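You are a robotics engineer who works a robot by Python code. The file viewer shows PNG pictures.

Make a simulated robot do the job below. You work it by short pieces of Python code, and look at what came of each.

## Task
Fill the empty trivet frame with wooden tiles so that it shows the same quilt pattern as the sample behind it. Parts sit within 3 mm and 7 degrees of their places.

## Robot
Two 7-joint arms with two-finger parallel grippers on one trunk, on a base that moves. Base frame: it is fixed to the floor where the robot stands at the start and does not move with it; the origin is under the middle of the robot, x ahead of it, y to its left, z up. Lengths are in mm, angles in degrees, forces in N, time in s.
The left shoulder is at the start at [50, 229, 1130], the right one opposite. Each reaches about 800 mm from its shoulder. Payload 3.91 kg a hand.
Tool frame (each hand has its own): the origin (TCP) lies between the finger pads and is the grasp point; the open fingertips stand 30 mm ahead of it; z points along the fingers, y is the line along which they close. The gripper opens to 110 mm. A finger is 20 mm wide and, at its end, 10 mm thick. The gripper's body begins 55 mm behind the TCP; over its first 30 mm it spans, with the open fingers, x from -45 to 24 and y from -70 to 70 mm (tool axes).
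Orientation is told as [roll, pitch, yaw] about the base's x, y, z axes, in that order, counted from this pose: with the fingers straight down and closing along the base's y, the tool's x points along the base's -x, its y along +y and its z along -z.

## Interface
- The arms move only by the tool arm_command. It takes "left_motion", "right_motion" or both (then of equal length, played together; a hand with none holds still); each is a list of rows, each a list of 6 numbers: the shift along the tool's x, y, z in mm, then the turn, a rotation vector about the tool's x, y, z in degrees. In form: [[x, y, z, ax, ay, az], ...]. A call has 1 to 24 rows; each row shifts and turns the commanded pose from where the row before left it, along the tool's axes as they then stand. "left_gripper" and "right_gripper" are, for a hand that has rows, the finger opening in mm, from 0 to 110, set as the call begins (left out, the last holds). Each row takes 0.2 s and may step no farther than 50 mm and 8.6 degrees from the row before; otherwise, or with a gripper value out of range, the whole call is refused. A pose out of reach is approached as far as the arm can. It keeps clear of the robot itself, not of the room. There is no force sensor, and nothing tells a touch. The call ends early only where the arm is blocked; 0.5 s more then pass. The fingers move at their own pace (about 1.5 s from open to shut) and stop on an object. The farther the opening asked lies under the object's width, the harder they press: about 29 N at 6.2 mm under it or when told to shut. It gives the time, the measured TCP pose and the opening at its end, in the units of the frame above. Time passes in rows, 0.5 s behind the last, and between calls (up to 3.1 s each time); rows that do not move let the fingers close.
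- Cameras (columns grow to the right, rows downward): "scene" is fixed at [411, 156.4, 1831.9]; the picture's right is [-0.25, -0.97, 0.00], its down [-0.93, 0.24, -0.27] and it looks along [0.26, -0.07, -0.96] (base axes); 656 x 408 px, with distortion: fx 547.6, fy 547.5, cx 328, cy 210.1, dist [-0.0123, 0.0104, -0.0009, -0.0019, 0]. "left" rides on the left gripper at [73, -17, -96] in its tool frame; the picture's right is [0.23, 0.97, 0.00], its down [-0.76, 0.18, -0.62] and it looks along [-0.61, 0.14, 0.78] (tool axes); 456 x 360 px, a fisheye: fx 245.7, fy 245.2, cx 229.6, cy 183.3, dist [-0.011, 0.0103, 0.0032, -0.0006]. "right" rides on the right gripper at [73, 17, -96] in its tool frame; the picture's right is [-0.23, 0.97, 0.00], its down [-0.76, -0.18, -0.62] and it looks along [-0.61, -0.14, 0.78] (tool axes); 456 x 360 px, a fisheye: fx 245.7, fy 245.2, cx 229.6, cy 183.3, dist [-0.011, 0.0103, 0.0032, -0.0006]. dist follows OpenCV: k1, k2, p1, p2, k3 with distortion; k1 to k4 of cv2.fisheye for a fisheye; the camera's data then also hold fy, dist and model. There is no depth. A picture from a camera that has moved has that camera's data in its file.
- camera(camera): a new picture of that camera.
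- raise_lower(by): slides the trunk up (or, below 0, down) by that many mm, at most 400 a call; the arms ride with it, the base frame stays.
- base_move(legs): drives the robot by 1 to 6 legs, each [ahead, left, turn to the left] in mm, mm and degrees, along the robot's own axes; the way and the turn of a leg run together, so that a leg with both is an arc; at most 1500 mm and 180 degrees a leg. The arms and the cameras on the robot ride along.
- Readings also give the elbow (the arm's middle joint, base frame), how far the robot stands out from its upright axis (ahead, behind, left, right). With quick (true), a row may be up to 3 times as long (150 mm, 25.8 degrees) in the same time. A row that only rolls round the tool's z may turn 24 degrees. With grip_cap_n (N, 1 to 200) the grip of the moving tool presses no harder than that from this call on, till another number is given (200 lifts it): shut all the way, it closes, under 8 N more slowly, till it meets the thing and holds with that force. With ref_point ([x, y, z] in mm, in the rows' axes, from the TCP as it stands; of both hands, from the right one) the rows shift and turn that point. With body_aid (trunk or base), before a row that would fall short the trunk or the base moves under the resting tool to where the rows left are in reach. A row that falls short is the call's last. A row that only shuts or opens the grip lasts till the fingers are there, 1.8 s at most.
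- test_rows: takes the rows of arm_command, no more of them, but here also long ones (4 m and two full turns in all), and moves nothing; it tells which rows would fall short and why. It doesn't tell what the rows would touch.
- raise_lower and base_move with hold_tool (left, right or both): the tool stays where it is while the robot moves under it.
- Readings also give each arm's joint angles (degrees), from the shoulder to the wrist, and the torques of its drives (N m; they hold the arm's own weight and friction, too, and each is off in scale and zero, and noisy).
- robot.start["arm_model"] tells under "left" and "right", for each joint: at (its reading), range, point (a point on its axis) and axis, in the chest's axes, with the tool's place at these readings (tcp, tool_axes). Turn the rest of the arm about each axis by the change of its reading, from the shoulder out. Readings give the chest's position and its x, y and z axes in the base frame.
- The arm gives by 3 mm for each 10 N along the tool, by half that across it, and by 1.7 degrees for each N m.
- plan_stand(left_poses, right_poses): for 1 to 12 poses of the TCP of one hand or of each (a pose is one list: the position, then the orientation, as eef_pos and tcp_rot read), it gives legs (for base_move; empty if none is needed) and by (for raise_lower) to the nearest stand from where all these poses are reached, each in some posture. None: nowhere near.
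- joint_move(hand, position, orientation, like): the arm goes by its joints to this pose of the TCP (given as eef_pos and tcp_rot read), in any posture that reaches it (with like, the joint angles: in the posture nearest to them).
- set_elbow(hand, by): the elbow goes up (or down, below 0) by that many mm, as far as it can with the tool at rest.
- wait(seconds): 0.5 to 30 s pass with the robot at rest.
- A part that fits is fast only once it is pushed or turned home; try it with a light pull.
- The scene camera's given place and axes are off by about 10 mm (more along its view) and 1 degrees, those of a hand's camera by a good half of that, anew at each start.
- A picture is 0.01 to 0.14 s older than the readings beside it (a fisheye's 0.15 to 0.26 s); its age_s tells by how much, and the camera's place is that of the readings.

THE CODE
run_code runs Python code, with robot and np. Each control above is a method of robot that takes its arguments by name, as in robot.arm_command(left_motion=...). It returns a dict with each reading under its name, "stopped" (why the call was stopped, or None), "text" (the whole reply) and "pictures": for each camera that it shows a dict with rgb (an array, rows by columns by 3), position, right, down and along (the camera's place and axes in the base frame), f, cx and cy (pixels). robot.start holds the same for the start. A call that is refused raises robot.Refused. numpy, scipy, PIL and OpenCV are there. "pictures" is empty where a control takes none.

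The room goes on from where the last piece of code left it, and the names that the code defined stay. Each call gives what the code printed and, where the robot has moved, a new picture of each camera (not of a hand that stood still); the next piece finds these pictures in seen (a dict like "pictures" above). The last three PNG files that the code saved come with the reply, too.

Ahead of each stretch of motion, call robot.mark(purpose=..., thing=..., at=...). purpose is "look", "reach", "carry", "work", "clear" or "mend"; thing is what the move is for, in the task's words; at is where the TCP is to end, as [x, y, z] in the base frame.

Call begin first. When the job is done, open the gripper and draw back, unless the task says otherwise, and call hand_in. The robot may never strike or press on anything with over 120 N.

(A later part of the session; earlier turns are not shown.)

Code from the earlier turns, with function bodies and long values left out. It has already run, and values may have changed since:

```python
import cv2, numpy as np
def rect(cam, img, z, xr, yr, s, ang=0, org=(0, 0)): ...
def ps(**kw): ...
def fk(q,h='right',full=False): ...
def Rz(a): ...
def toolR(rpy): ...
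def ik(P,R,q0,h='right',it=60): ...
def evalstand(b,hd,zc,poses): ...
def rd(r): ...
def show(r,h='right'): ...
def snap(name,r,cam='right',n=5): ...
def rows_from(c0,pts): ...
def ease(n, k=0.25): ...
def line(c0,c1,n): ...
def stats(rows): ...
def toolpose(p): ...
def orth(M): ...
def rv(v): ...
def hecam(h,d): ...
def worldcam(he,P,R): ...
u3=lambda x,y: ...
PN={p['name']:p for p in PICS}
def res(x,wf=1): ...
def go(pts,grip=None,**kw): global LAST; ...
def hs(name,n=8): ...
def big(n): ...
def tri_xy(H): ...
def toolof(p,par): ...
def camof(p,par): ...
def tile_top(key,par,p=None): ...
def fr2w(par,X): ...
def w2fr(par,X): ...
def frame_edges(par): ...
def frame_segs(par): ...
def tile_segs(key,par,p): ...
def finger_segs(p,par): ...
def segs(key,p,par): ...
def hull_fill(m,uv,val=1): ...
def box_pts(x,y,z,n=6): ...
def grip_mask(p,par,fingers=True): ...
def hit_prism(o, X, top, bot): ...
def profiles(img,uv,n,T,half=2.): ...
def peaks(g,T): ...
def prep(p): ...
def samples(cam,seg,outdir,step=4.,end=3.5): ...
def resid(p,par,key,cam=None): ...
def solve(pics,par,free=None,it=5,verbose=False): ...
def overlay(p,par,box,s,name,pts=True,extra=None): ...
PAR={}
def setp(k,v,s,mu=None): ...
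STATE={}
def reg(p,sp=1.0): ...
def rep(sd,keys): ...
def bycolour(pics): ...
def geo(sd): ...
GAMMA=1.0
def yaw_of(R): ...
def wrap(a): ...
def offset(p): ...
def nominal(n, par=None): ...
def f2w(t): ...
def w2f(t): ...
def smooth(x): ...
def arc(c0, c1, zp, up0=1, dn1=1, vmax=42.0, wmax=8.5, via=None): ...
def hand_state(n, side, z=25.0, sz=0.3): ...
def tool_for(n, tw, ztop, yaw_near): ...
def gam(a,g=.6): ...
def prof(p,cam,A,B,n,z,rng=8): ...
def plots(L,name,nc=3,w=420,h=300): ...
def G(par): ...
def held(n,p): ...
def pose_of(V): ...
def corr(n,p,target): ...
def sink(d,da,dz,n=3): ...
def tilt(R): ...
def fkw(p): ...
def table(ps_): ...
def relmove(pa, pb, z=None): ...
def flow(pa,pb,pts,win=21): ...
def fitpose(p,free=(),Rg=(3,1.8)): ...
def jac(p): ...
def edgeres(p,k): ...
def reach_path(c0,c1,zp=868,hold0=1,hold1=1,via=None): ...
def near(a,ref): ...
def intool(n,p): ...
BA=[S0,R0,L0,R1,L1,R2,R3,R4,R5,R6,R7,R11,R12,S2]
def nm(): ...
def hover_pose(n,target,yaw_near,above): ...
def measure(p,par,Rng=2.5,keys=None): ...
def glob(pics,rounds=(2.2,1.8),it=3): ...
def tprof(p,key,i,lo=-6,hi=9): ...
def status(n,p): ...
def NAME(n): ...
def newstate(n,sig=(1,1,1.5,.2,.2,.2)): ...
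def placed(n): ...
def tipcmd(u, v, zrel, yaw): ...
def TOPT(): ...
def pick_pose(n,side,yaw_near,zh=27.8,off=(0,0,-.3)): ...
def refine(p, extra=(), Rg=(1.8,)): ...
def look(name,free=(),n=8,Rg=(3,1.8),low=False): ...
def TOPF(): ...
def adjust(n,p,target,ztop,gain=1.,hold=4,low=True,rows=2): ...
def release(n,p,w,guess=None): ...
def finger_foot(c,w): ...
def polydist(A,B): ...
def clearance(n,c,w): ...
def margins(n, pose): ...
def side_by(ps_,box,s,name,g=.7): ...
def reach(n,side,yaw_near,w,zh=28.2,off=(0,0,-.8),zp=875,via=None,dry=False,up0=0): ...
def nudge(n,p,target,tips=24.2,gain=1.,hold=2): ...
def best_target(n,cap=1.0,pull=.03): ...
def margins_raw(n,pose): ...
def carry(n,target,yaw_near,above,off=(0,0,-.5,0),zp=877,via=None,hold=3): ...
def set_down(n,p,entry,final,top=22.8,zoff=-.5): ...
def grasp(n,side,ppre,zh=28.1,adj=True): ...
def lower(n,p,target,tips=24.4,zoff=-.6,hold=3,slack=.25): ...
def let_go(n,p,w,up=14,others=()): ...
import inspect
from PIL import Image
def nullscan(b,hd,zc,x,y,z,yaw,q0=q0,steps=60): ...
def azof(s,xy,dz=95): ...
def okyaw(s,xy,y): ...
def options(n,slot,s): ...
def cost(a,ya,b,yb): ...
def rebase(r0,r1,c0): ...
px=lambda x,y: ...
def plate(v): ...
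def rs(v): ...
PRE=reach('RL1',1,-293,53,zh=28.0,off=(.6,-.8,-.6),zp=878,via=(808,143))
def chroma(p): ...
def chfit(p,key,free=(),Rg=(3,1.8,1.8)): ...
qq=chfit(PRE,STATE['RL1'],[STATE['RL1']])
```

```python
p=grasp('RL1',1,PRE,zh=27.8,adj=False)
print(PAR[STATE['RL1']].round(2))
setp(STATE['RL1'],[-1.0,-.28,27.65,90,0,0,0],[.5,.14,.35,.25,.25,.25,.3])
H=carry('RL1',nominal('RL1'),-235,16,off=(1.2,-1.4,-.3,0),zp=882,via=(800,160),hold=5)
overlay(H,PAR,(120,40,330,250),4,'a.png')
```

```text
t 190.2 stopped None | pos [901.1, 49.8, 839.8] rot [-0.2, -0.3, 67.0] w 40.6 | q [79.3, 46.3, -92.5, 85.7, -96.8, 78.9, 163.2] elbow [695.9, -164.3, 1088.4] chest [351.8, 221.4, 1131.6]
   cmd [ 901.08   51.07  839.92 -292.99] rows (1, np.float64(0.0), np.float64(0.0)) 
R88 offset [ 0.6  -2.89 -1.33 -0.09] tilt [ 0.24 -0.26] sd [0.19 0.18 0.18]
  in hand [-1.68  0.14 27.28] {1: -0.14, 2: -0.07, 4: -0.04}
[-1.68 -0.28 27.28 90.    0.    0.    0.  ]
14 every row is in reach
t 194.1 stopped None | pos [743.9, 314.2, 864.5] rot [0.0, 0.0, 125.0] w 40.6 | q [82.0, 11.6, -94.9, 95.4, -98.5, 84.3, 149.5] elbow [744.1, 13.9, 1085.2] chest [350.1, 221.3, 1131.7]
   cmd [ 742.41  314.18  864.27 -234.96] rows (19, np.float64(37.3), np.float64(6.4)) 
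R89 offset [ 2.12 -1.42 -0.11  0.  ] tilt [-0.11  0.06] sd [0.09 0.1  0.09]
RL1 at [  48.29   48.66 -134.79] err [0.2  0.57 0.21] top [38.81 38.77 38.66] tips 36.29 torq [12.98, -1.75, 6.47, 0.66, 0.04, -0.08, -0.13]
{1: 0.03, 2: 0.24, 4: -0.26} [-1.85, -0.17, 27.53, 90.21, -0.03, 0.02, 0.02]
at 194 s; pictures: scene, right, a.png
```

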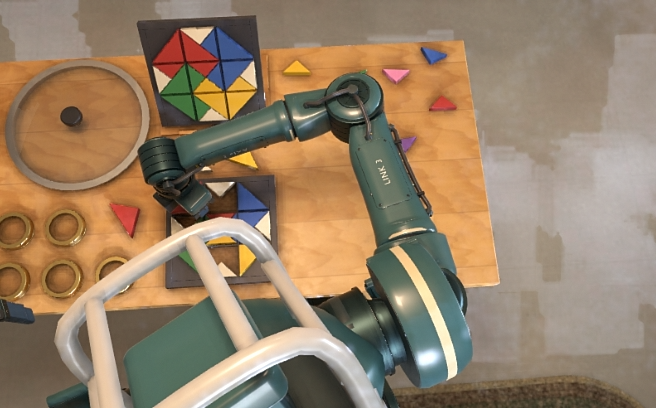

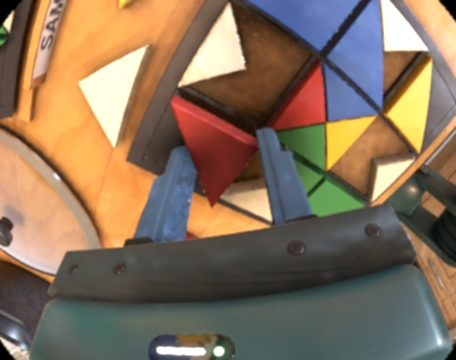

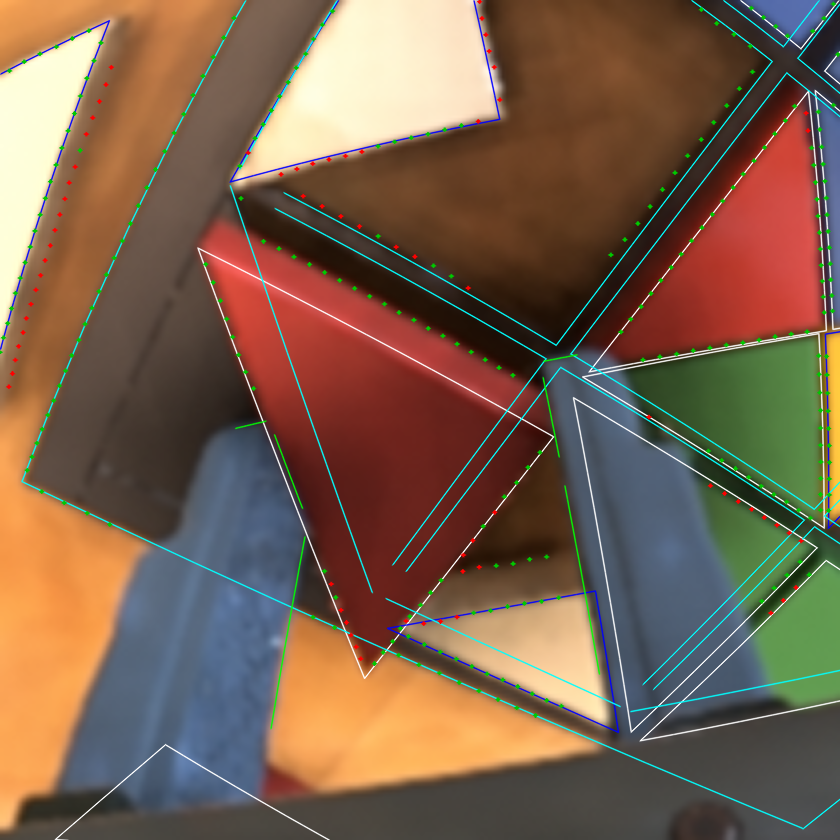

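```python
T=nominal('RL1')+[.0,.0,0]
q=lower('RL1',H,T,tips=24.4,zoff=-.8,slack=.1,hold=4)
overlay(q,PAR,(120,40,330,250),4,'a.png')
```

```text
t 195.8 stopped None | pos [743.2, 314.0, 853.5] rot [0.0, 0.0, 125.0] w 40.6 | q [81.0, 11.6, -95.7, 94.9, -99.6, 83.3, 149.3] elbow [747.3, 17.2, 1081.1] chest [350.1, 221.2, 1131.7]
   cmd [ 742.07  313.56  852.93 -235.18] rows (8, np.float64(4.5), np.float64(0.2)) 
R90 offset [ 2.58 -1.3   0.01  0.21] tilt [-0.1   0.08] sd [0.07 0.08 0.08]
RL1 at [  48.4    48.17 -134.75] err [0.31 0.08 0.25] top [27.54 27.45 27.41] tips 25.07 torq [12.9, -1.8, 6.42, 0.81, 0.03, -0.08, -0.15]
{0: -0.88, 2: 0.06, 4: -0.35} {'far': 1.07, 'near': 0.72, 'left': 1.43, 'right': 0.61, 'diag': 0.14}
at 196 s; pictures: scene, right, a.png
```

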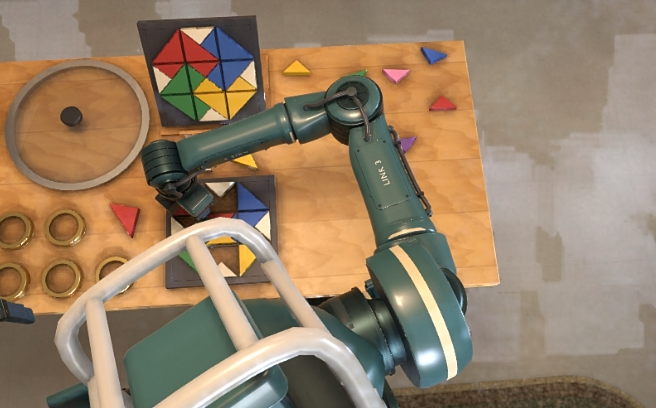

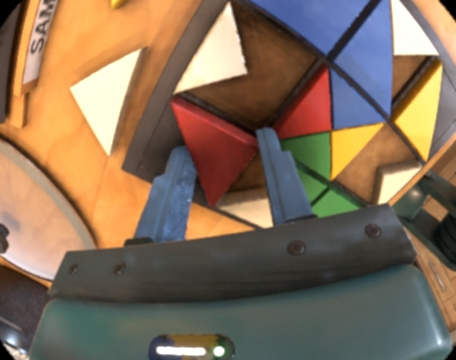

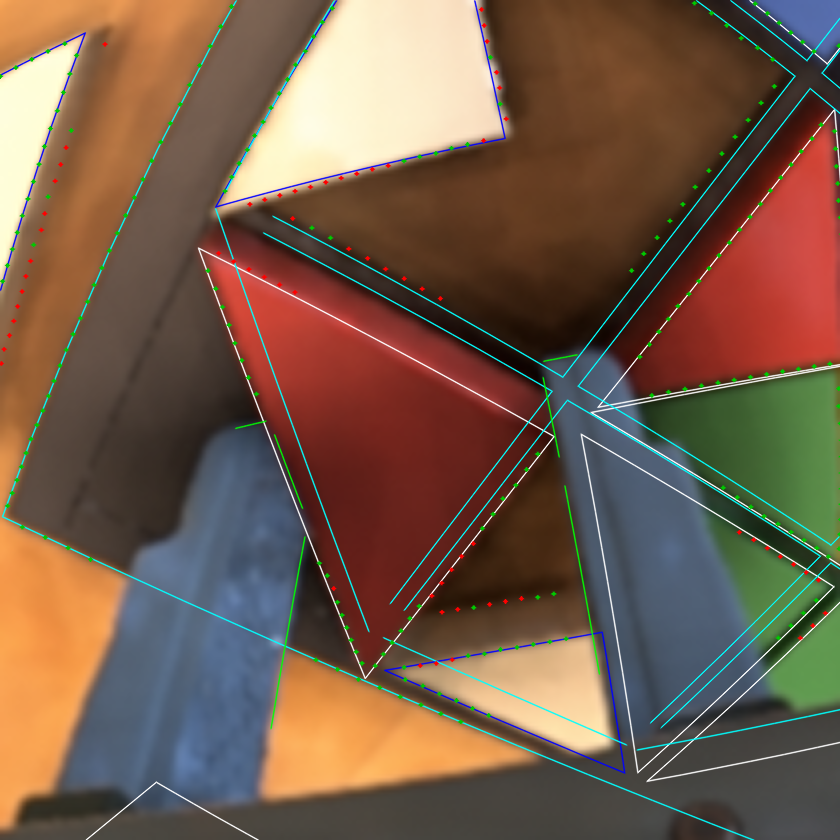

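```python
q=nudge('RL1',q,nominal('RL1')+[-.1,-.05,.1],tips=24.0,hold=3)
```

```text
t 196.7 stopped None | pos [743.1, 314.3, 851.8] rot [0.1, 0.0, 124.5] w 40.6 | q [80.9, 11.5, -95.8, 94.8, -99.7, 83.2, 149.8] elbow [747.3, 17.2, 1081.1] chest [350.1, 221.3, 1131.7]
   cmd [ 741.64  313.5   851.87 -235.33] rows (4, np.float64(1.2), np.float64(0.2)) 
R91 offset [ 3.1  -1.29  0.   -0.16] tilt [-0.13  0.08] sd [0.07 0.08 0.08]
RL1 at [  48.51   48.08 -135.26] err [ 0.43 -0.01 -0.26] top [26.44 26.31 26.3 ] tips 24.0 torq [12.74, -2.55, 6.4, 0.67, 0.04, -0.08, -0.15]
{'far': 1.09, 'near': 0.96, 'left': 1.39, 'right': 0.39, 'diag': 0.12}
at 197 s; pictures: scene
```

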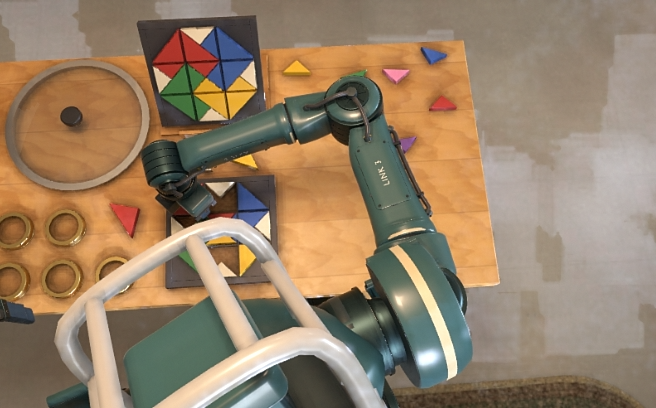

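```python
q=nudge('RL1',q,nominal('RL1')+[-.05,0,-.15],tips=24.0,hold=2)
```

```text
t 197.4 stopped None | pos [743.5, 313.5, 852.6] rot [0.0, 0.1, 124.5] w 40.6 | q [80.9, 11.5, -95.8, 94.9, -99.7, 83.3, 150.0] elbow [746.6, 18.1, 1083.0] chest [350.2, 221.2, 1131.7]
   cmd [ 741.18  313.6   851.87 -235.22] rows (3, np.float64(0.5), np.float64(0.1)) 
R92 offset [ 2.78 -1.17  0.08 -0.25] tilt [-0.13  0.01] sd [0.07 0.08 0.08]
RL1 at [  47.76   48.09 -135.22] err [-0.33  0.   -0.22] top [26.45 26.38 26.32] tips 24.07 torq [12.77, -2.81, 6.15, 0.94, 0.2, -0.11, -0.12]
{'far': 1.83, 'near': 0.21, 'left': 1.39, 'right': 0.44, 'diag': 0.67}
at 197 s; pictures: scene
```

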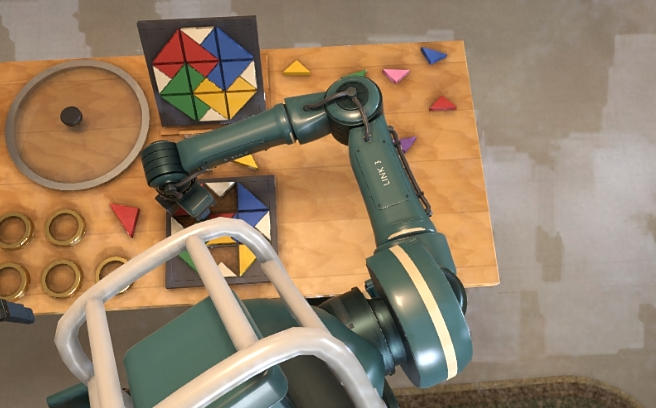

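```python
q2=let_go('RL1',q,44.3)
overlay(q2,PAR,(120,40,330,250),4,'a.png')
```

```text
RL1 at [  47.76   48.09 -135.22] err [-0.33  0.   -0.22] top [26.45 26.38 26.32] tips 24.07 torq [12.77, -2.81, 6.15, 0.94, 0.2, -0.11, -0.12]
t 199.0 stopped None | pos [741.5, 315.1, 865.6] rot [0.0, 0.0, 124.5] w 44.6 | q [82.1, 11.6, -94.7, 95.7, -98.5, 84.5, 150.3] elbow [744.3, 13.1, 1091.2] chest [350.1, 221.3, 1131.7]
   cmd [ 741.18  313.6   865.87 -235.22] rows (6, np.float64(7.0), np.float64(0.0)) 
  placed RL1 err [0.25 0.09 0.07] tops [22.3  22.3  22.31]
{0: 0.02, 2: -0.04, 4: 0.04} {'far': 1.17, 'near': 0.8, 'left': 1.38, 'right': 0.67, 'diag': 0.3}
at 199 s; pictures: scene, right, a.png
```

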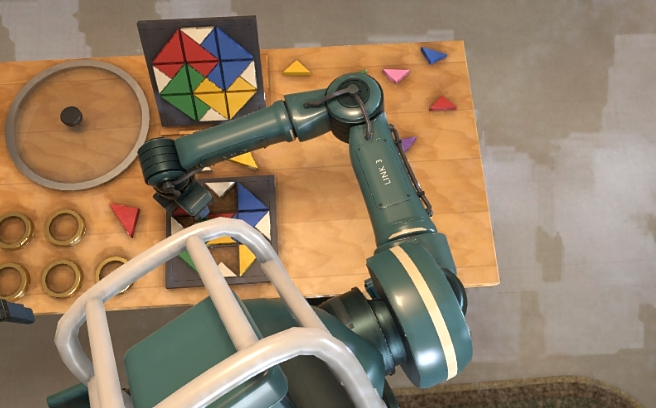

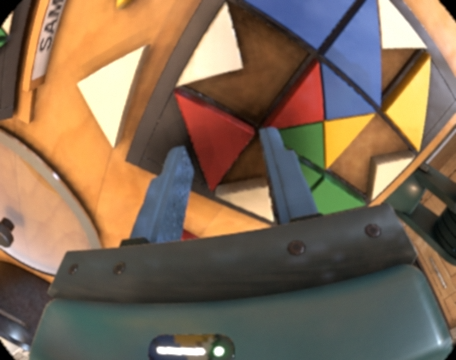

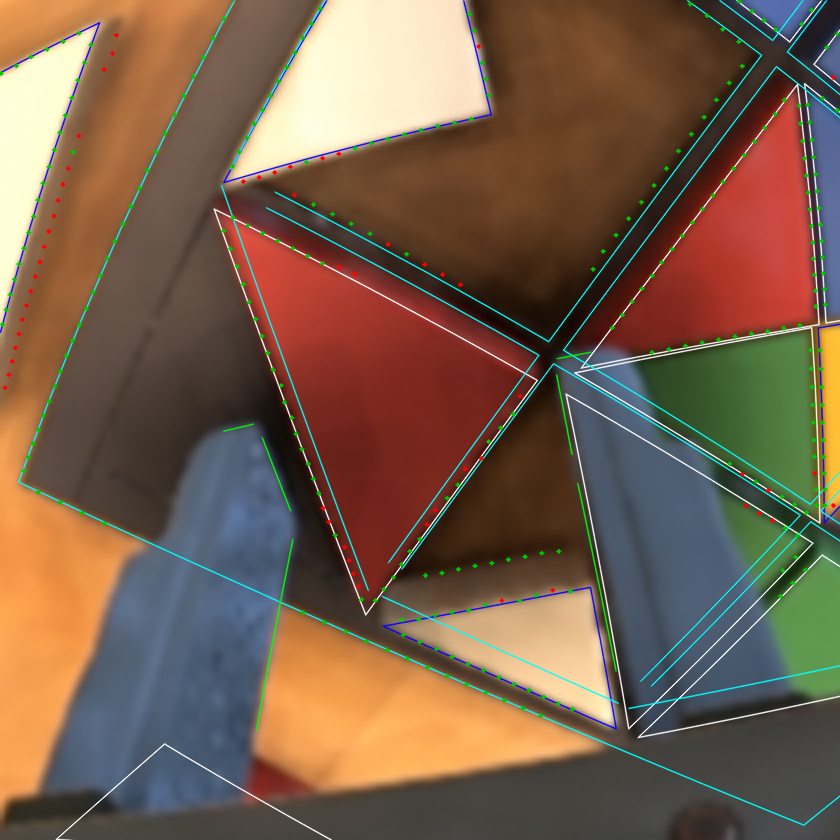

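```python
PRE=reach('Rs1',-1,-280,40,zh=28.1,off=(.2,-2.0,-1.1),zp=878)
overlay(PRE,PAR,(120,60,330,250),4,'a.png')
```

```text
[ 848.6 -215.   840.5 -279.9] ('Bs1', 63.0)
20 every row is in reach
t 203.1 stopped None | pos [850.3, -215.7, 839.0] rot [-0.1, -0.1, 80.0] w 39.7 | q [73.7, 78.9, -89.6, 85.1, -91.9, 73.9, 116.4] elbow [564.6, -278.1, 1114.5] chest [350.7, 221.9, 1134.6]
   cmd [ 848.6  -215.    840.52 -279.94] rows (20, np.float64(41.2), np.float64(3.4)) 
R94 offset [ 1.38 -1.86 -0.89 -0.14] tilt [ 0.03 -0.14] sd [0.19 0.21 0.29]
Rs1@table [849.19, -217.13, -9.94] +- [0.06, 0.12, 0.22]
[[  0.39 -13.48  28.34]
 [-28.09  15.14  28.3 ]
 [ 29.02  15.    28.25]] {0: 0.03, 5: -0.9, 4002: -0.08}
at 203 s; pictures: scene, right, a.png
```

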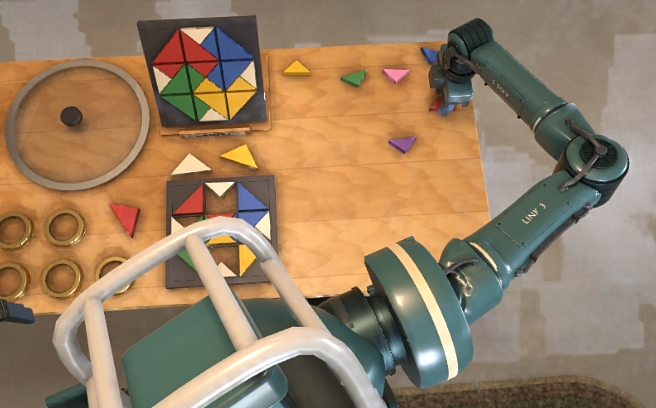

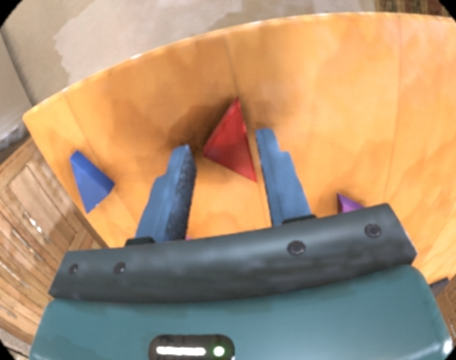

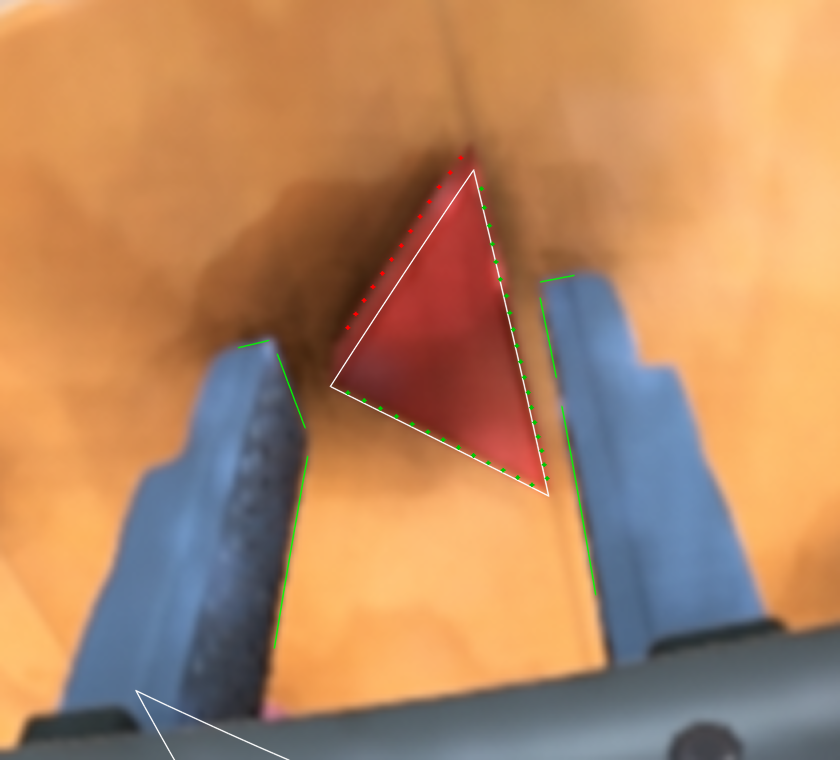

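```python
p=grasp('Rs1',-1,PRE,zh=28.1)
T=best_target('Rs1'); print(T-nominal('Rs1'),margins('Rs1',T))
H=carry('Rs1',T,-100,16,off=(1.0,.2,-.5,0),zp=880,hold=5)
overlay(H,PAR,(120,40,330,250),4,'a.png')
```

```text
t 204.5 stopped None | pos [850.3, -215.6, 839.2] rot [-0.1, -0.1, 80.0] w 28.3 | q [73.7, 78.9, -89.6, 85.2, -91.9, 74.0, 116.4] elbow [564.6, -278.1, 1114.5] chest [350.7, 221.9, 1134.6]
   cmd [ 848.6  -215.    840.52 -279.94] rows (1, np.float64(0.0), np.float64(0.0)) 
R95 offset [ 1.36 -1.9  -0.6  -0.07] tilt [ 0.04 -0.13] sd [0.34 0.24 0.33]
  in hand [ 0.9  -0.44 28.6 ] {0: 0.02, 5: -0.14, 4002: -0.13}
[-0.29447249 -0.47667744 -0.0007107 ] {'far': 0.89, 'left': 1.93, 'right': 0.97, 'GL1': 0.98, 'Cs4': 0.89}
27 every row is in reach
t 209.6 stopped None | pos [719.4, 306.2, 881.4] rot [-0.1, 0.3, -108.4] w 28.3 | q [84.8, 13.1, -95.8, 101.8, -96.4, 84.2, 27.7] elbow [746.5, 6.3, 1103.1] chest [350.4, 221.2, 1133.1]
   cmd [ 718.56  306.8   880.   -108.44] rows (23, np.float64(25.6), np.float64(8.2)) 
t 211.4 stopped None | pos [714.2, 333.2, 865.9] rot [-0.1, 0.1, -100.1] w 28.3 | q [83.3, 7.7, -97.0, 96.7, -97.4, 83.0, 19.9] elbow [746.2, 36.2, 1097.9] chest [350.4, 221.3, 1133.1]
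   cmd [712.13 332.59 865.42 -99.96] rows (9, np.float64(18.5), np.float64(5.9)) 
R96 offset [ 2.78  0.32  0.03 -0.04] tilt [0.04 0.1 ] sd [0.12 0.12 0.12]
Rs1 at [ 16.57  62.63 179.85] err [ 1.44 -0.37 -0.15] top [39.1  39.08 39.06] tips 37.58 torq [12.59, -1.64, 6.49, 0.6, 0.02, -0.11, -0.13]
{0: -0.11, 5: 0.21, 4002: -1.33} [0.58, -0.21, 28.49, -90.11, -0.04, -0.04, 0.16]
at 211 s; pictures: scene, right, a.png
```

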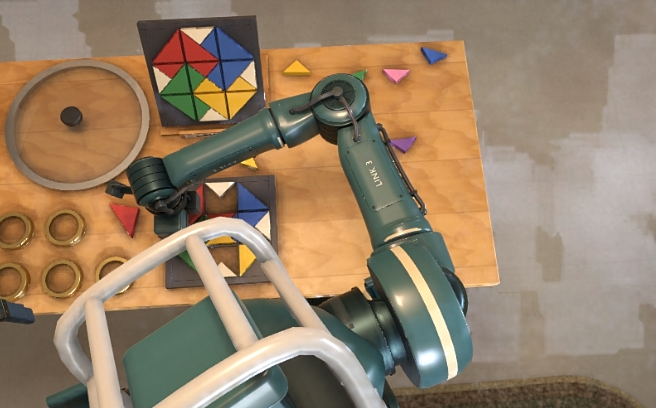

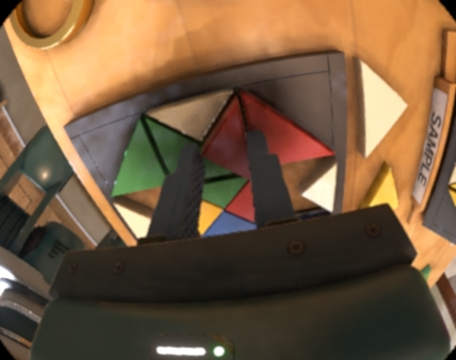

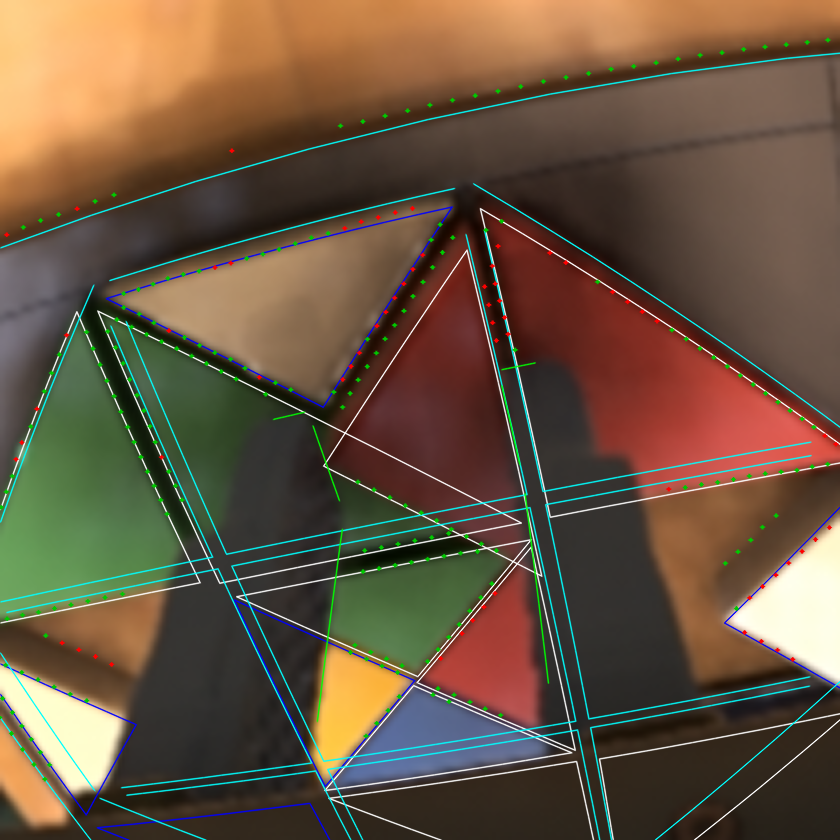

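```python
for n in ['Cs4','GL1','RL1']: placed(n)
T=best_target('Rs1')+[.1,0,0]; print(T-nominal('Rs1'),margins('Rs1',T))
q=lower('Rs1',H,T,tips=24.4,zoff=-.2,slack=.25,hold=4)
overlay(q,PAR,(140,60,310,230),5,'a.png')
```

```text
placed Cs4 err [ 0.86  0.24 -0.04] tops [22.09 22.01 22.03]
  placed GL1 err [-0.25 -0.41  0.2 ] tops [22.38 22.09 22.29]
  placed RL1 err [-0.01  0.01  0.17] tops [22.3  22.35 22.32]
[-0.18090009 -0.48546064 -0.00237936] {'far': 0.78, 'left': 1.93, 'right': 0.97, 'GL1': 1.05, 'Cs4': 0.96}
t 213.1 stopped None | pos [711.9, 332.5, 851.6] rot [-0.1, 0.0, -100.0] w 28.3 | q [82.1, 7.4, -98.1, 96.4, -98.8, 81.9, 20.2] elbow [743.6, 39.3, 1087.1] chest [350.4, 221.3, 1133.1]
   cmd [710.26 332.83 852.43 -99.82] rows (8, np.float64(5.2), np.float64(0.1)) 
R97 offset [ 2.41  0.17 -0.41 -0.14] tilt [0.03 0.12] sd [0.11 0.1  0.1 ]
Rs1 at [ 14.43  62.24 179.81] err [-0.7  -0.76 -0.19] top [25.68 25.64 25.64] tips 24.15 torq [12.22, -2.18, 6.16, 0.66, 0.06, -0.02, -0.13]
{0: -0.06, 4: 1.65, 4002: -1.34} {'far': 1.21, 'left': 2.25, 'right': 0.65, 'GL1': 0.4, 'Cs4': 0.78}
at 213 s; pictures: scene, right, a.png
```

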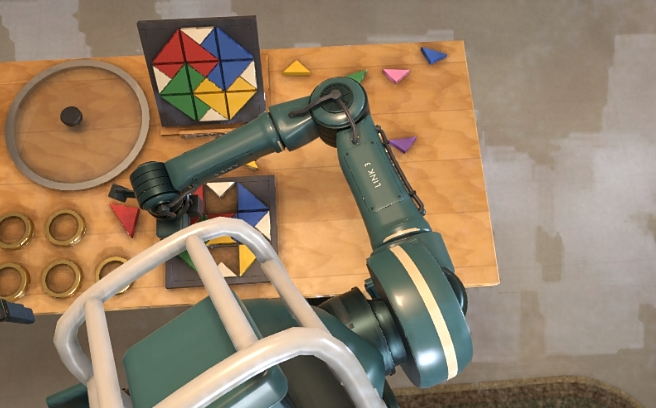

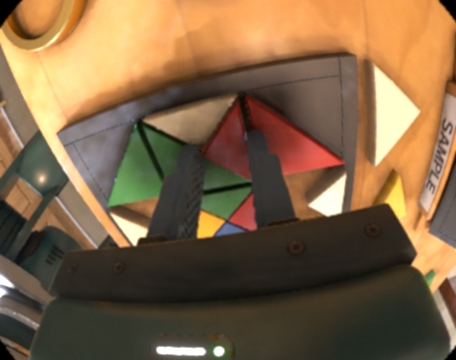

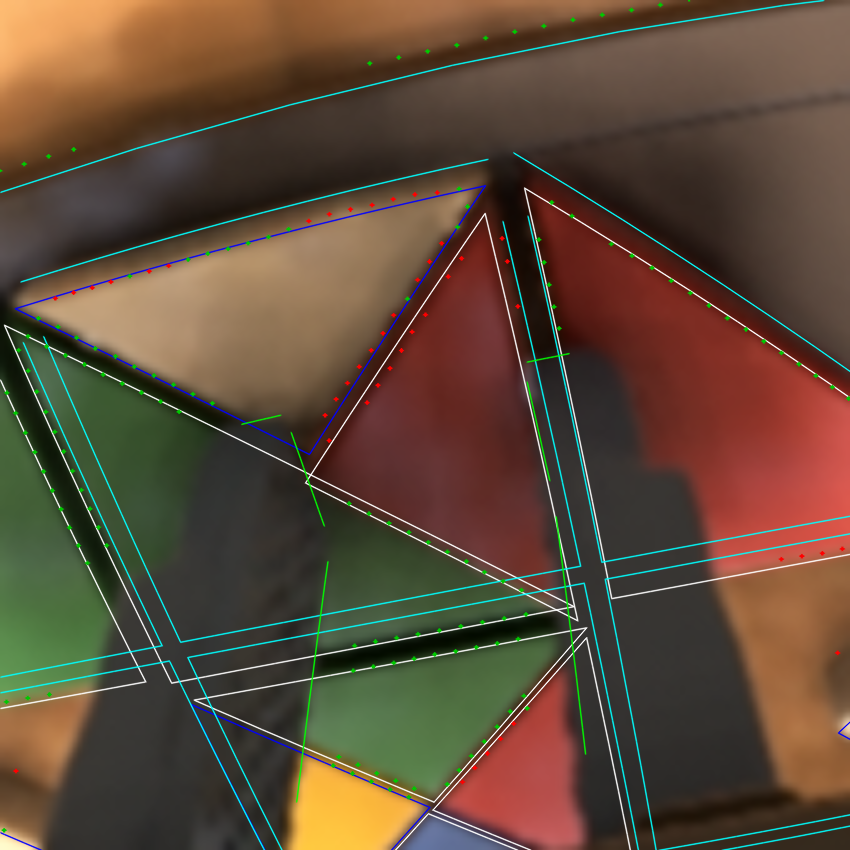

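```python
q2=let_go('Rs1',q,31.8)
overlay(q2,PAR,(140,60,310,230),5,'a.png')
```

```text
Rs1 at [ 14.43  62.24 179.81] err [-0.7  -0.76 -0.19] top [25.68 25.64 25.64] tips 24.15 torq [12.22, -2.18, 6.16, 0.66, 0.06, -0.02, -0.13]
t 214.8 stopped None | pos [713.2, 332.1, 867.2] rot [-0.1, 0.0, -100.0] w 31.5 | q [83.4, 7.7, -96.9, 97.0, -97.4, 83.1, 20.3] elbow [745.8, 35.3, 1096.1] chest [350.4, 221.2, 1133.1]
   cmd [710.26 332.83 866.43 -99.82] rows (6, np.float64(7.0), np.float64(0.0)) 
  placed Rs1 err [ 0.2  -1.07 -0.28] tops [22.32 22.32 22.31]
{0: -0.05, 2: -0.28, 4: 0.05} {'far': 0.27, 'left': 2.58, 'right': 0.32, 'GL1': 0.79, 'Cs4': 1.62}
at 215 s; pictures: scene, right, a.png
```

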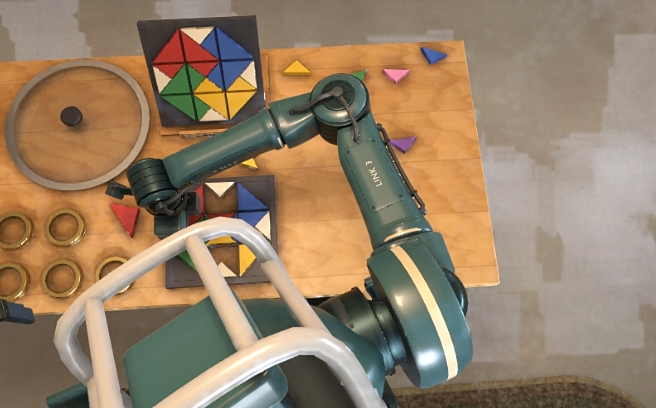

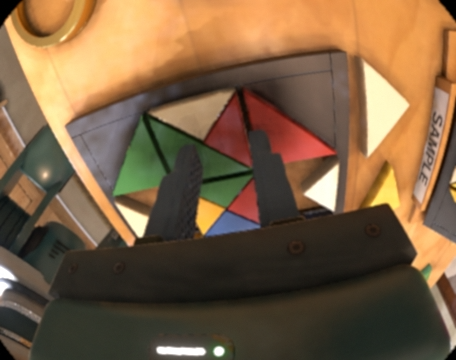

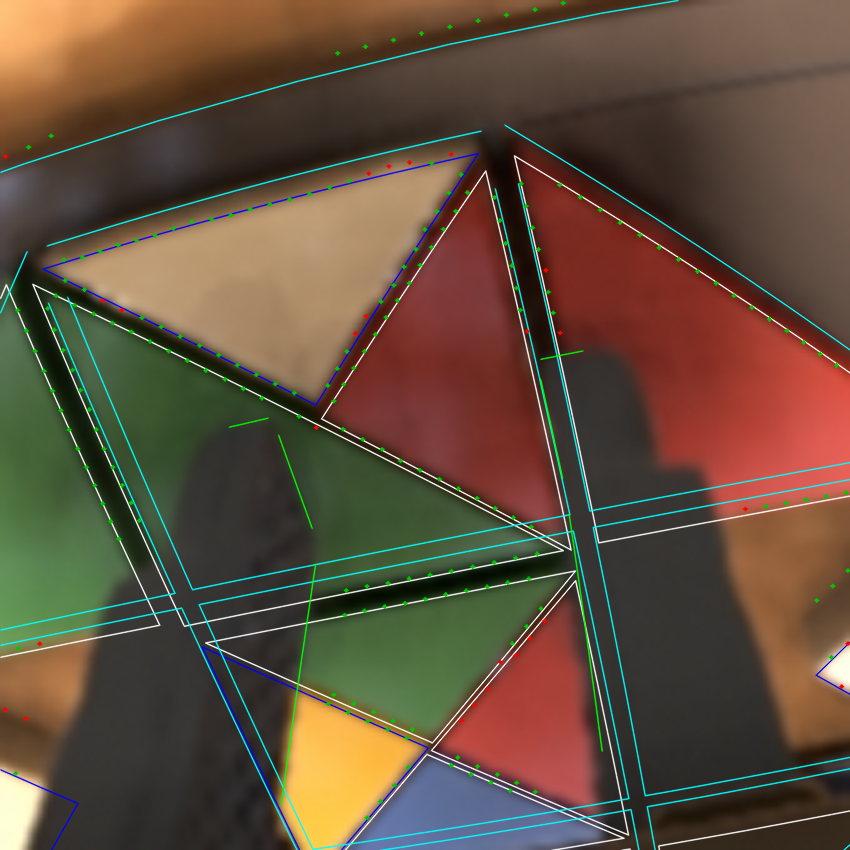

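```python
c=camof(q2,PAR)
Image.fromarray(np.clip(q2['avg'],0,255).astype('uint8')).crop((336,20,456,240)).resize((600,1100),Image.BICUBIC).save('a.png')
for uv in [(433,88),(424,150),(411,205)]:
    print(uv,w2fr(PAR,c.onz([uv],G(PAR)['zt'])).round(1))
tg=pick_pose('YL2',1,-122,28.1,(0,0,0)); print([w2fr(PAR,np.c_[f[:,:2],np.full(len(f),811)])[:,:2].round(1) for f in finger_foot(tg,53)], clearance('YL2',tg,53))
```

```text
(433, 88) [[197.5  68.3   0. ]]
(424, 150) [[199.4   4.4   0. ]]
(411, 205) [[203.6 -72.1   0. ]]
[array([[126.1, -42.6],
       [133.8, -24.1],
       [124.5, -20.3],
       [116.9, -38.8]]), array([[175.1, -62.8],
       [182.8, -44.3],
       [192. , -48.1],
       [184.4, -66.6]])] ('frame', 11.9)
at 215 s; pictures: a.png
```

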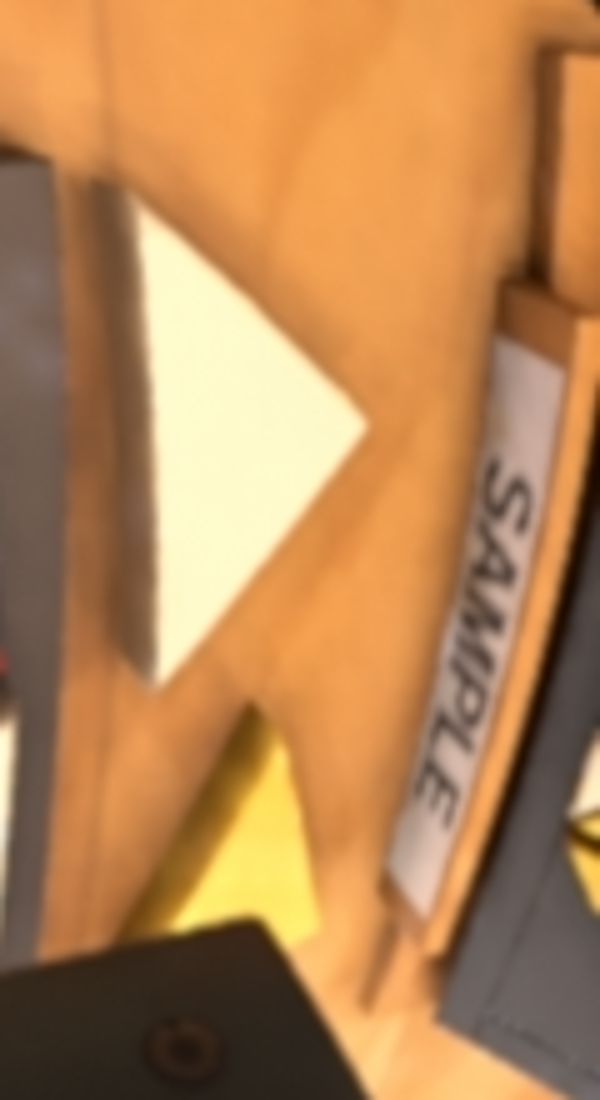

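```python
ry=c.ray([(449,84)])[0]; o=w2fr(PAR,c.t)[0]; d=w2fr(PAR,c.t+ry)[0]-o; print('label top',(o+d*(199.5-o[0])/d[0]).round(1))
PRE=reach('YL2',1,-122,48,zh=28.1,off=(1.5,-.2,-.7),zp=876)
overlay(PRE,PAR,(120,40,330,250),4,'a.png')
```

```text
label top [199.5  77.9  17.2]
[ 830.7  205.4  840.1 -122.4] ('frame', 12.7)
11 every row is in reach
t 217.1 stopped None | pos [831.6, 205.6, 840.9] rot [0.0, -0.1, -122.4] w 48.7 | q [81.2, 28.2, -96.8, 91.9, -98.3, 79.6, 17.4] elbow [737.9, -72.6, 1087.5] chest [350.4, 221.2, 1133.1]
   cmd [ 830.68  205.38  840.12 -122.4 ] rows (11, np.float64(36.2), np.float64(4.6)) 
R99 offset [ 2.26 -0.6  -0.93 -0.05] tilt [-0.14  0.01] sd [0.17 0.12 0.14]
YL2@table [831.87, 205.41, -32.42] +- [0.05, 0.07, 0.1]
[[ 3.000e-02  1.922e+01  2.790e+01]
 [ 4.098e+01 -2.178e+01  2.776e+01]
 [-4.097e+01 -2.174e+01  2.794e+01]] {0: -7.47, 1: -5.81, 2: 2.56, 4: -0.04}
at 217 s; pictures: scene, right, a.png
```

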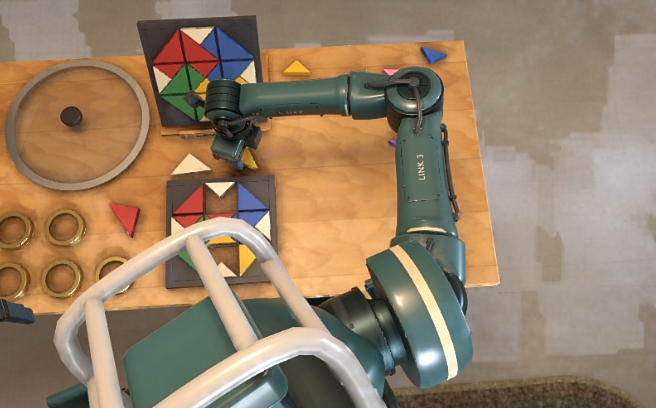

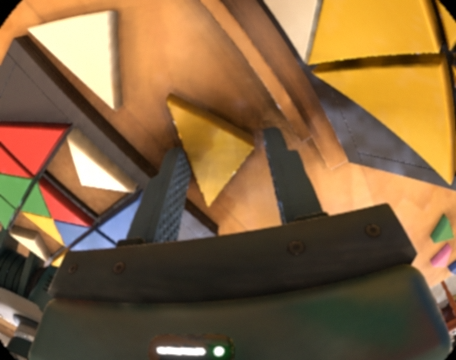

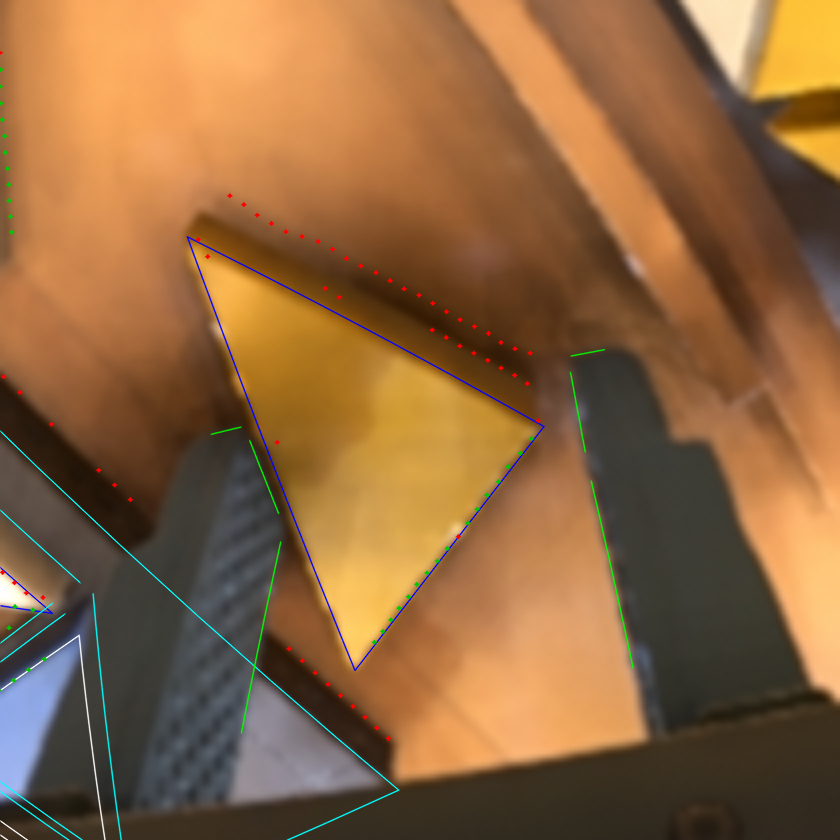

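```python
p=grasp('YL2',1,PRE,zh=28.0,adj=False)
setp(STATE['YL2'],[0,-.28,27.95,90,0,0,0],[.6,.14,.35,.25,.25,.25,.3])
T=best_target('YL2'); print(T-nominal('YL2'),margins('YL2',T))
H=carry('YL2',T,-145,16,off=(2.0,-.4,-.3,0),zp=878,hold=5)
overlay(H,PAR,(120,40,330,250),4,'a.png')
```

```text
t 218.2 stopped None | pos [831.6, 205.6, 841.0] rot [0.0, -0.1, -122.4] w 40.7 | q [81.2, 28.2, -96.8, 91.9, -98.3, 79.6, 17.4] elbow [737.9, -72.6, 1087.5] chest [350.4, 221.3, 1133.1]
   cmd [ 830.68  205.38  840.12 -122.4 ] rows (1, np.float64(0.0), np.float64(0.0)) 
R100 offset [ 2.13 -0.43 -0.87  0.01] tilt [-0.15  0.03] sd [0.2  0.14 0.17]
  in hand [-0.29  0.26 27.93] {0: -0.01, 1: -0.63, 2: -0.42, 4: -0.19}
[-0.13452593  0.1334106   0.00019886] {'far': 0.73, 'near': 1.31, 'left': 1.31, 'right': 0.73, 'Cs2': 0.71}
9 every row is in reach
t 221.1 stopped None | pos [637.3, 269.5, 864.0] rot [-0.1, 0.2, -144.9] w 40.7 | q [81.1, 16.3, -97.7, 120.3, -102.9, 85.6, 80.0] elbow [744.6, -10.0, 1083.1] chest [350.6, 221.8, 1130.1]
   cmd [ 635.69  268.67  864.57 -144.96] rows (14, np.float64(42.1), np.float64(4.6)) 
R101 offset [ 3.27  0.21 -0.45 -0.  ] tilt [ 0.06 -0.16] sd [0.08 0.09 0.1 ]
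YL2 at [-46.78 -13.78 -44.96] err [1.31 1.14 0.04] top [38.24 38.32 38.06] tips 36.25 torq [10.9, -1.51, 5.82, 1.15, 0.01, -0.1, -0.13]
{0: -0.72, 1: -0.03, 2: 0.15, 4: -0.86} [0.21, -0.24, 28.04, 90.04, -0.02, 0.02, -0.01]
at 221 s; pictures: scene, right, a.png
```

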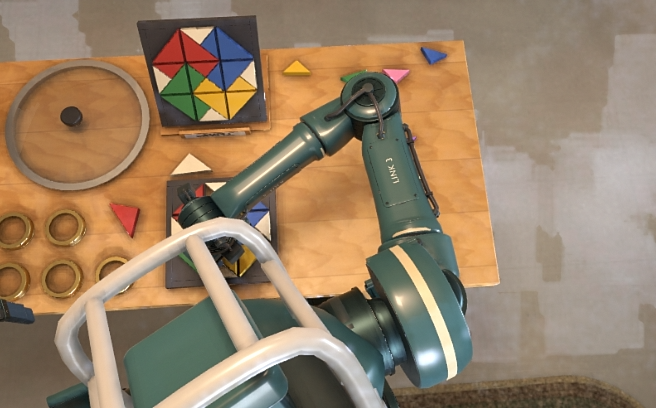

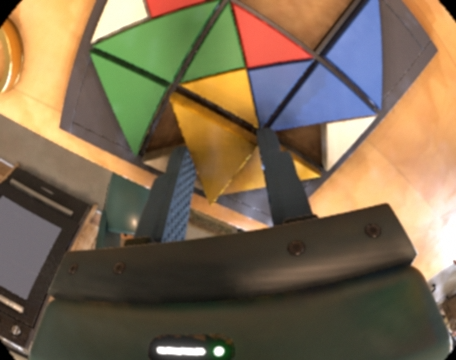

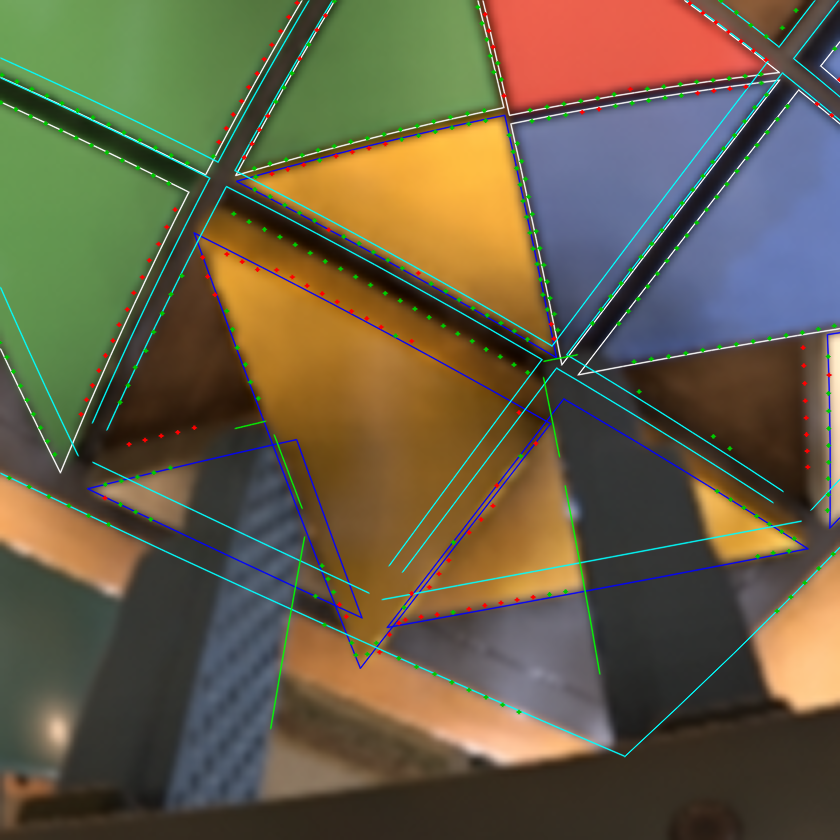

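```python
placed('Cs2')
T=best_target('YL2'); print(T-nominal('YL2'),margins('YL2',T))
q=lower('YL2',H,T,tips=24.4,zoff=-.5,slack=.1,hold=4)
overlay(q,PAR,(120,40,330,250),4,'a.png')
```

```text
placed Cs2 err [ 0.19 -0.17 -0.2 ] tops [22.02 21.97 21.95]
[-0.13910439  0.13922536  0.00016847] {'far': 0.74, 'near': 1.31, 'left': 1.31, 'right': 0.74, 'Cs2': 0.71}
t 222.8 stopped None | pos [635.0, 268.1, 852.1] rot [-0.1, 0.2, -144.9] w 40.7 | q [79.8, 16.3, -99.0, 120.2, -104.8, 84.7, 80.3] elbow [742.5, -10.8, 1074.0] chest [350.6, 221.8, 1130.1]
   cmd [ 633.99  267.84  852.76 -145.  ] rows (8, np.float64(4.7), np.float64(0.0)) 
R102 offset [ 2.53 -0.06 -0.3   0.02] tilt [ 0.12 -0.15] sd [0.07 0.08 0.09]
YL2 at [-49.29 -15.68 -45.03] err [-1.2  -0.77 -0.03] top [26.61 26.69 26.48] tips 24.59 torq [10.41, -1.57, 5.49, 1.38, 0.1, 0.07, -0.14]
{0: 0.18, 2: -0.11, 4: -0.52} {'far': 1.77, 'near': 0.24, 'left': 2.22, 'right': -0.18, 'Cs2': 0.62}
at 223 s; pictures: scene, right, a.png
```

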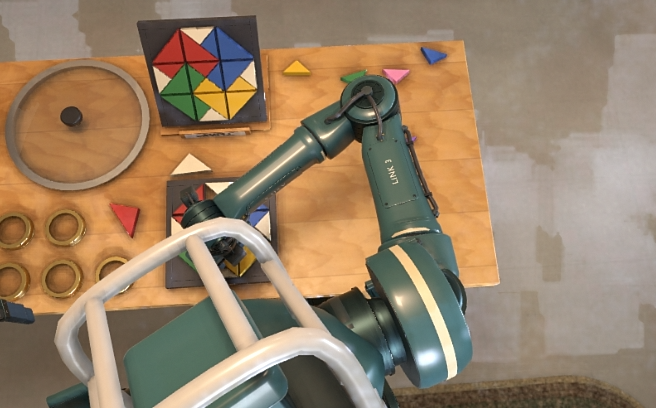

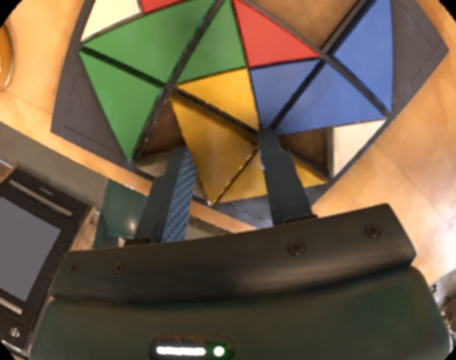

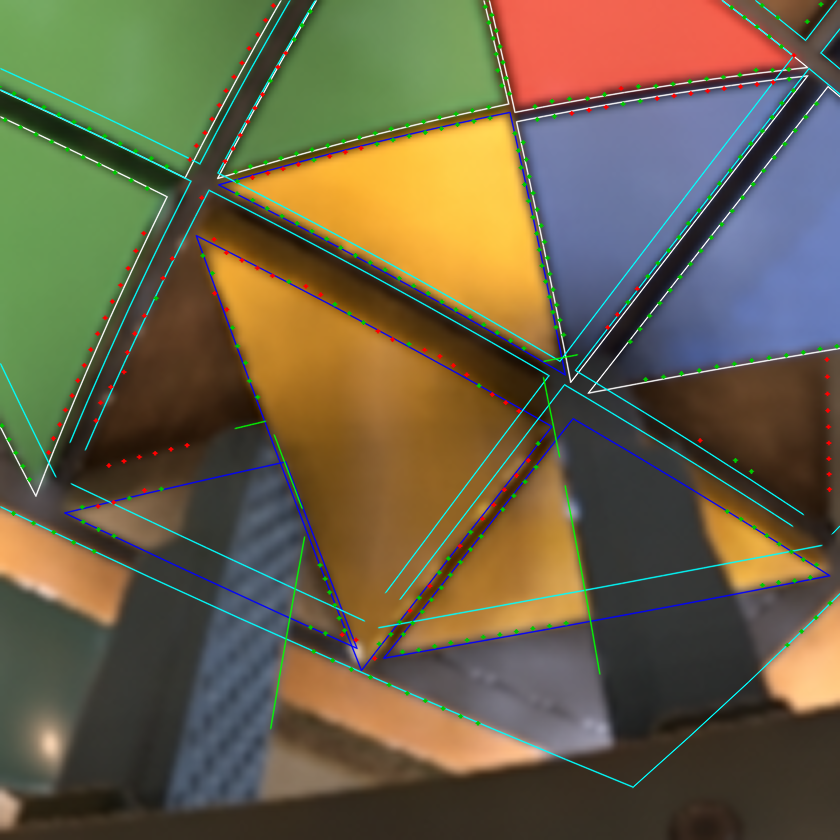

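```python
print(PAR[STATE['YL2']].round(2))
q=nudge('YL2',q,T,tips=24.5,gain=1.05,hold=3); print(PAR[STATE['YL2']].round(2))
```

```text
[-2.700e-01 -1.300e-01  2.800e+01  8.999e+01 -5.000e-02 -4.000e-02
  2.700e-01]
t 223.7 stopped None | pos [636.4, 267.5, 853.9] rot [-0.1, 0.2, -144.9] w 40.7 | q [79.9, 16.5, -99.0, 120.0, -104.6, 84.7, 79.9] elbow [746.4, -11.9, 1077.4] chest [350.5, 221.8, 1130.1]
   cmd [ 635.25  268.58  852.67 -144.97] rows (4, np.float64(1.5), np.float64(0.0)) 
R103 offset [ 0.01 -1.08 -0.18  0.19] tilt [ 0.28 -0.18] sd [0.12 0.11 0.13]
YL2 at [-50.57 -16.25 -44.87] err [-2.48 -1.34  0.13] top [26.59 26.8  26.45] tips 24.62 torq [10.82, -1.54, 5.64, 0.92, -0.1, 0.15, -0.15]
{'far': 3.05, 'near': -1.01, 'left': 2.75, 'right': -0.84, 'Cs2': 0.12}
[-4.800e-01 -6.000e-02  2.801e+01  8.995e+01 -8.000e-02 -6.000e-02
  3.700e-01]
at 224 s; pictures: scene
```

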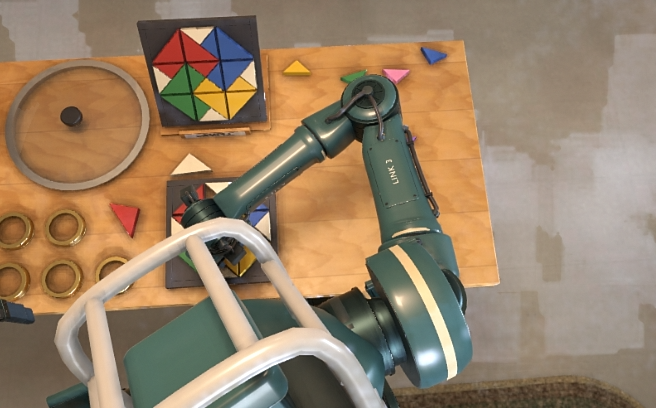

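```python
overlay(q,PAR,(120,0,400,250),3.5,'a.png')
qa=PN['R102']
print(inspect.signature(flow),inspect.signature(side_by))
import cv2
for box in [(90,10,180,110),(240,10,380,120),(185,110,250,190)]:
    x0,y0,x1,y1=box; a=qa['avg'][y0:y1,x0:x1].mean(2).astype('float32'); b=q['avg'][y0:y1,x0:x1].mean(2).astype('float32')
    M=np.eye(2,3,dtype='float32'); cc,M=cv2.findTransformECC(a,b,M,cv2.MOTION_TRANSLATION,(3,100,1e-6),None,1); print(box,cc,M[:,2].round(2))
```

```text
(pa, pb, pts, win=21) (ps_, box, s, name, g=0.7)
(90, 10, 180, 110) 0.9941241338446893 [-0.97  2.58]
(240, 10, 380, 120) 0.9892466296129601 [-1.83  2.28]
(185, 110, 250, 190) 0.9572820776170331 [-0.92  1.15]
at 224 s; pictures: a.png
```

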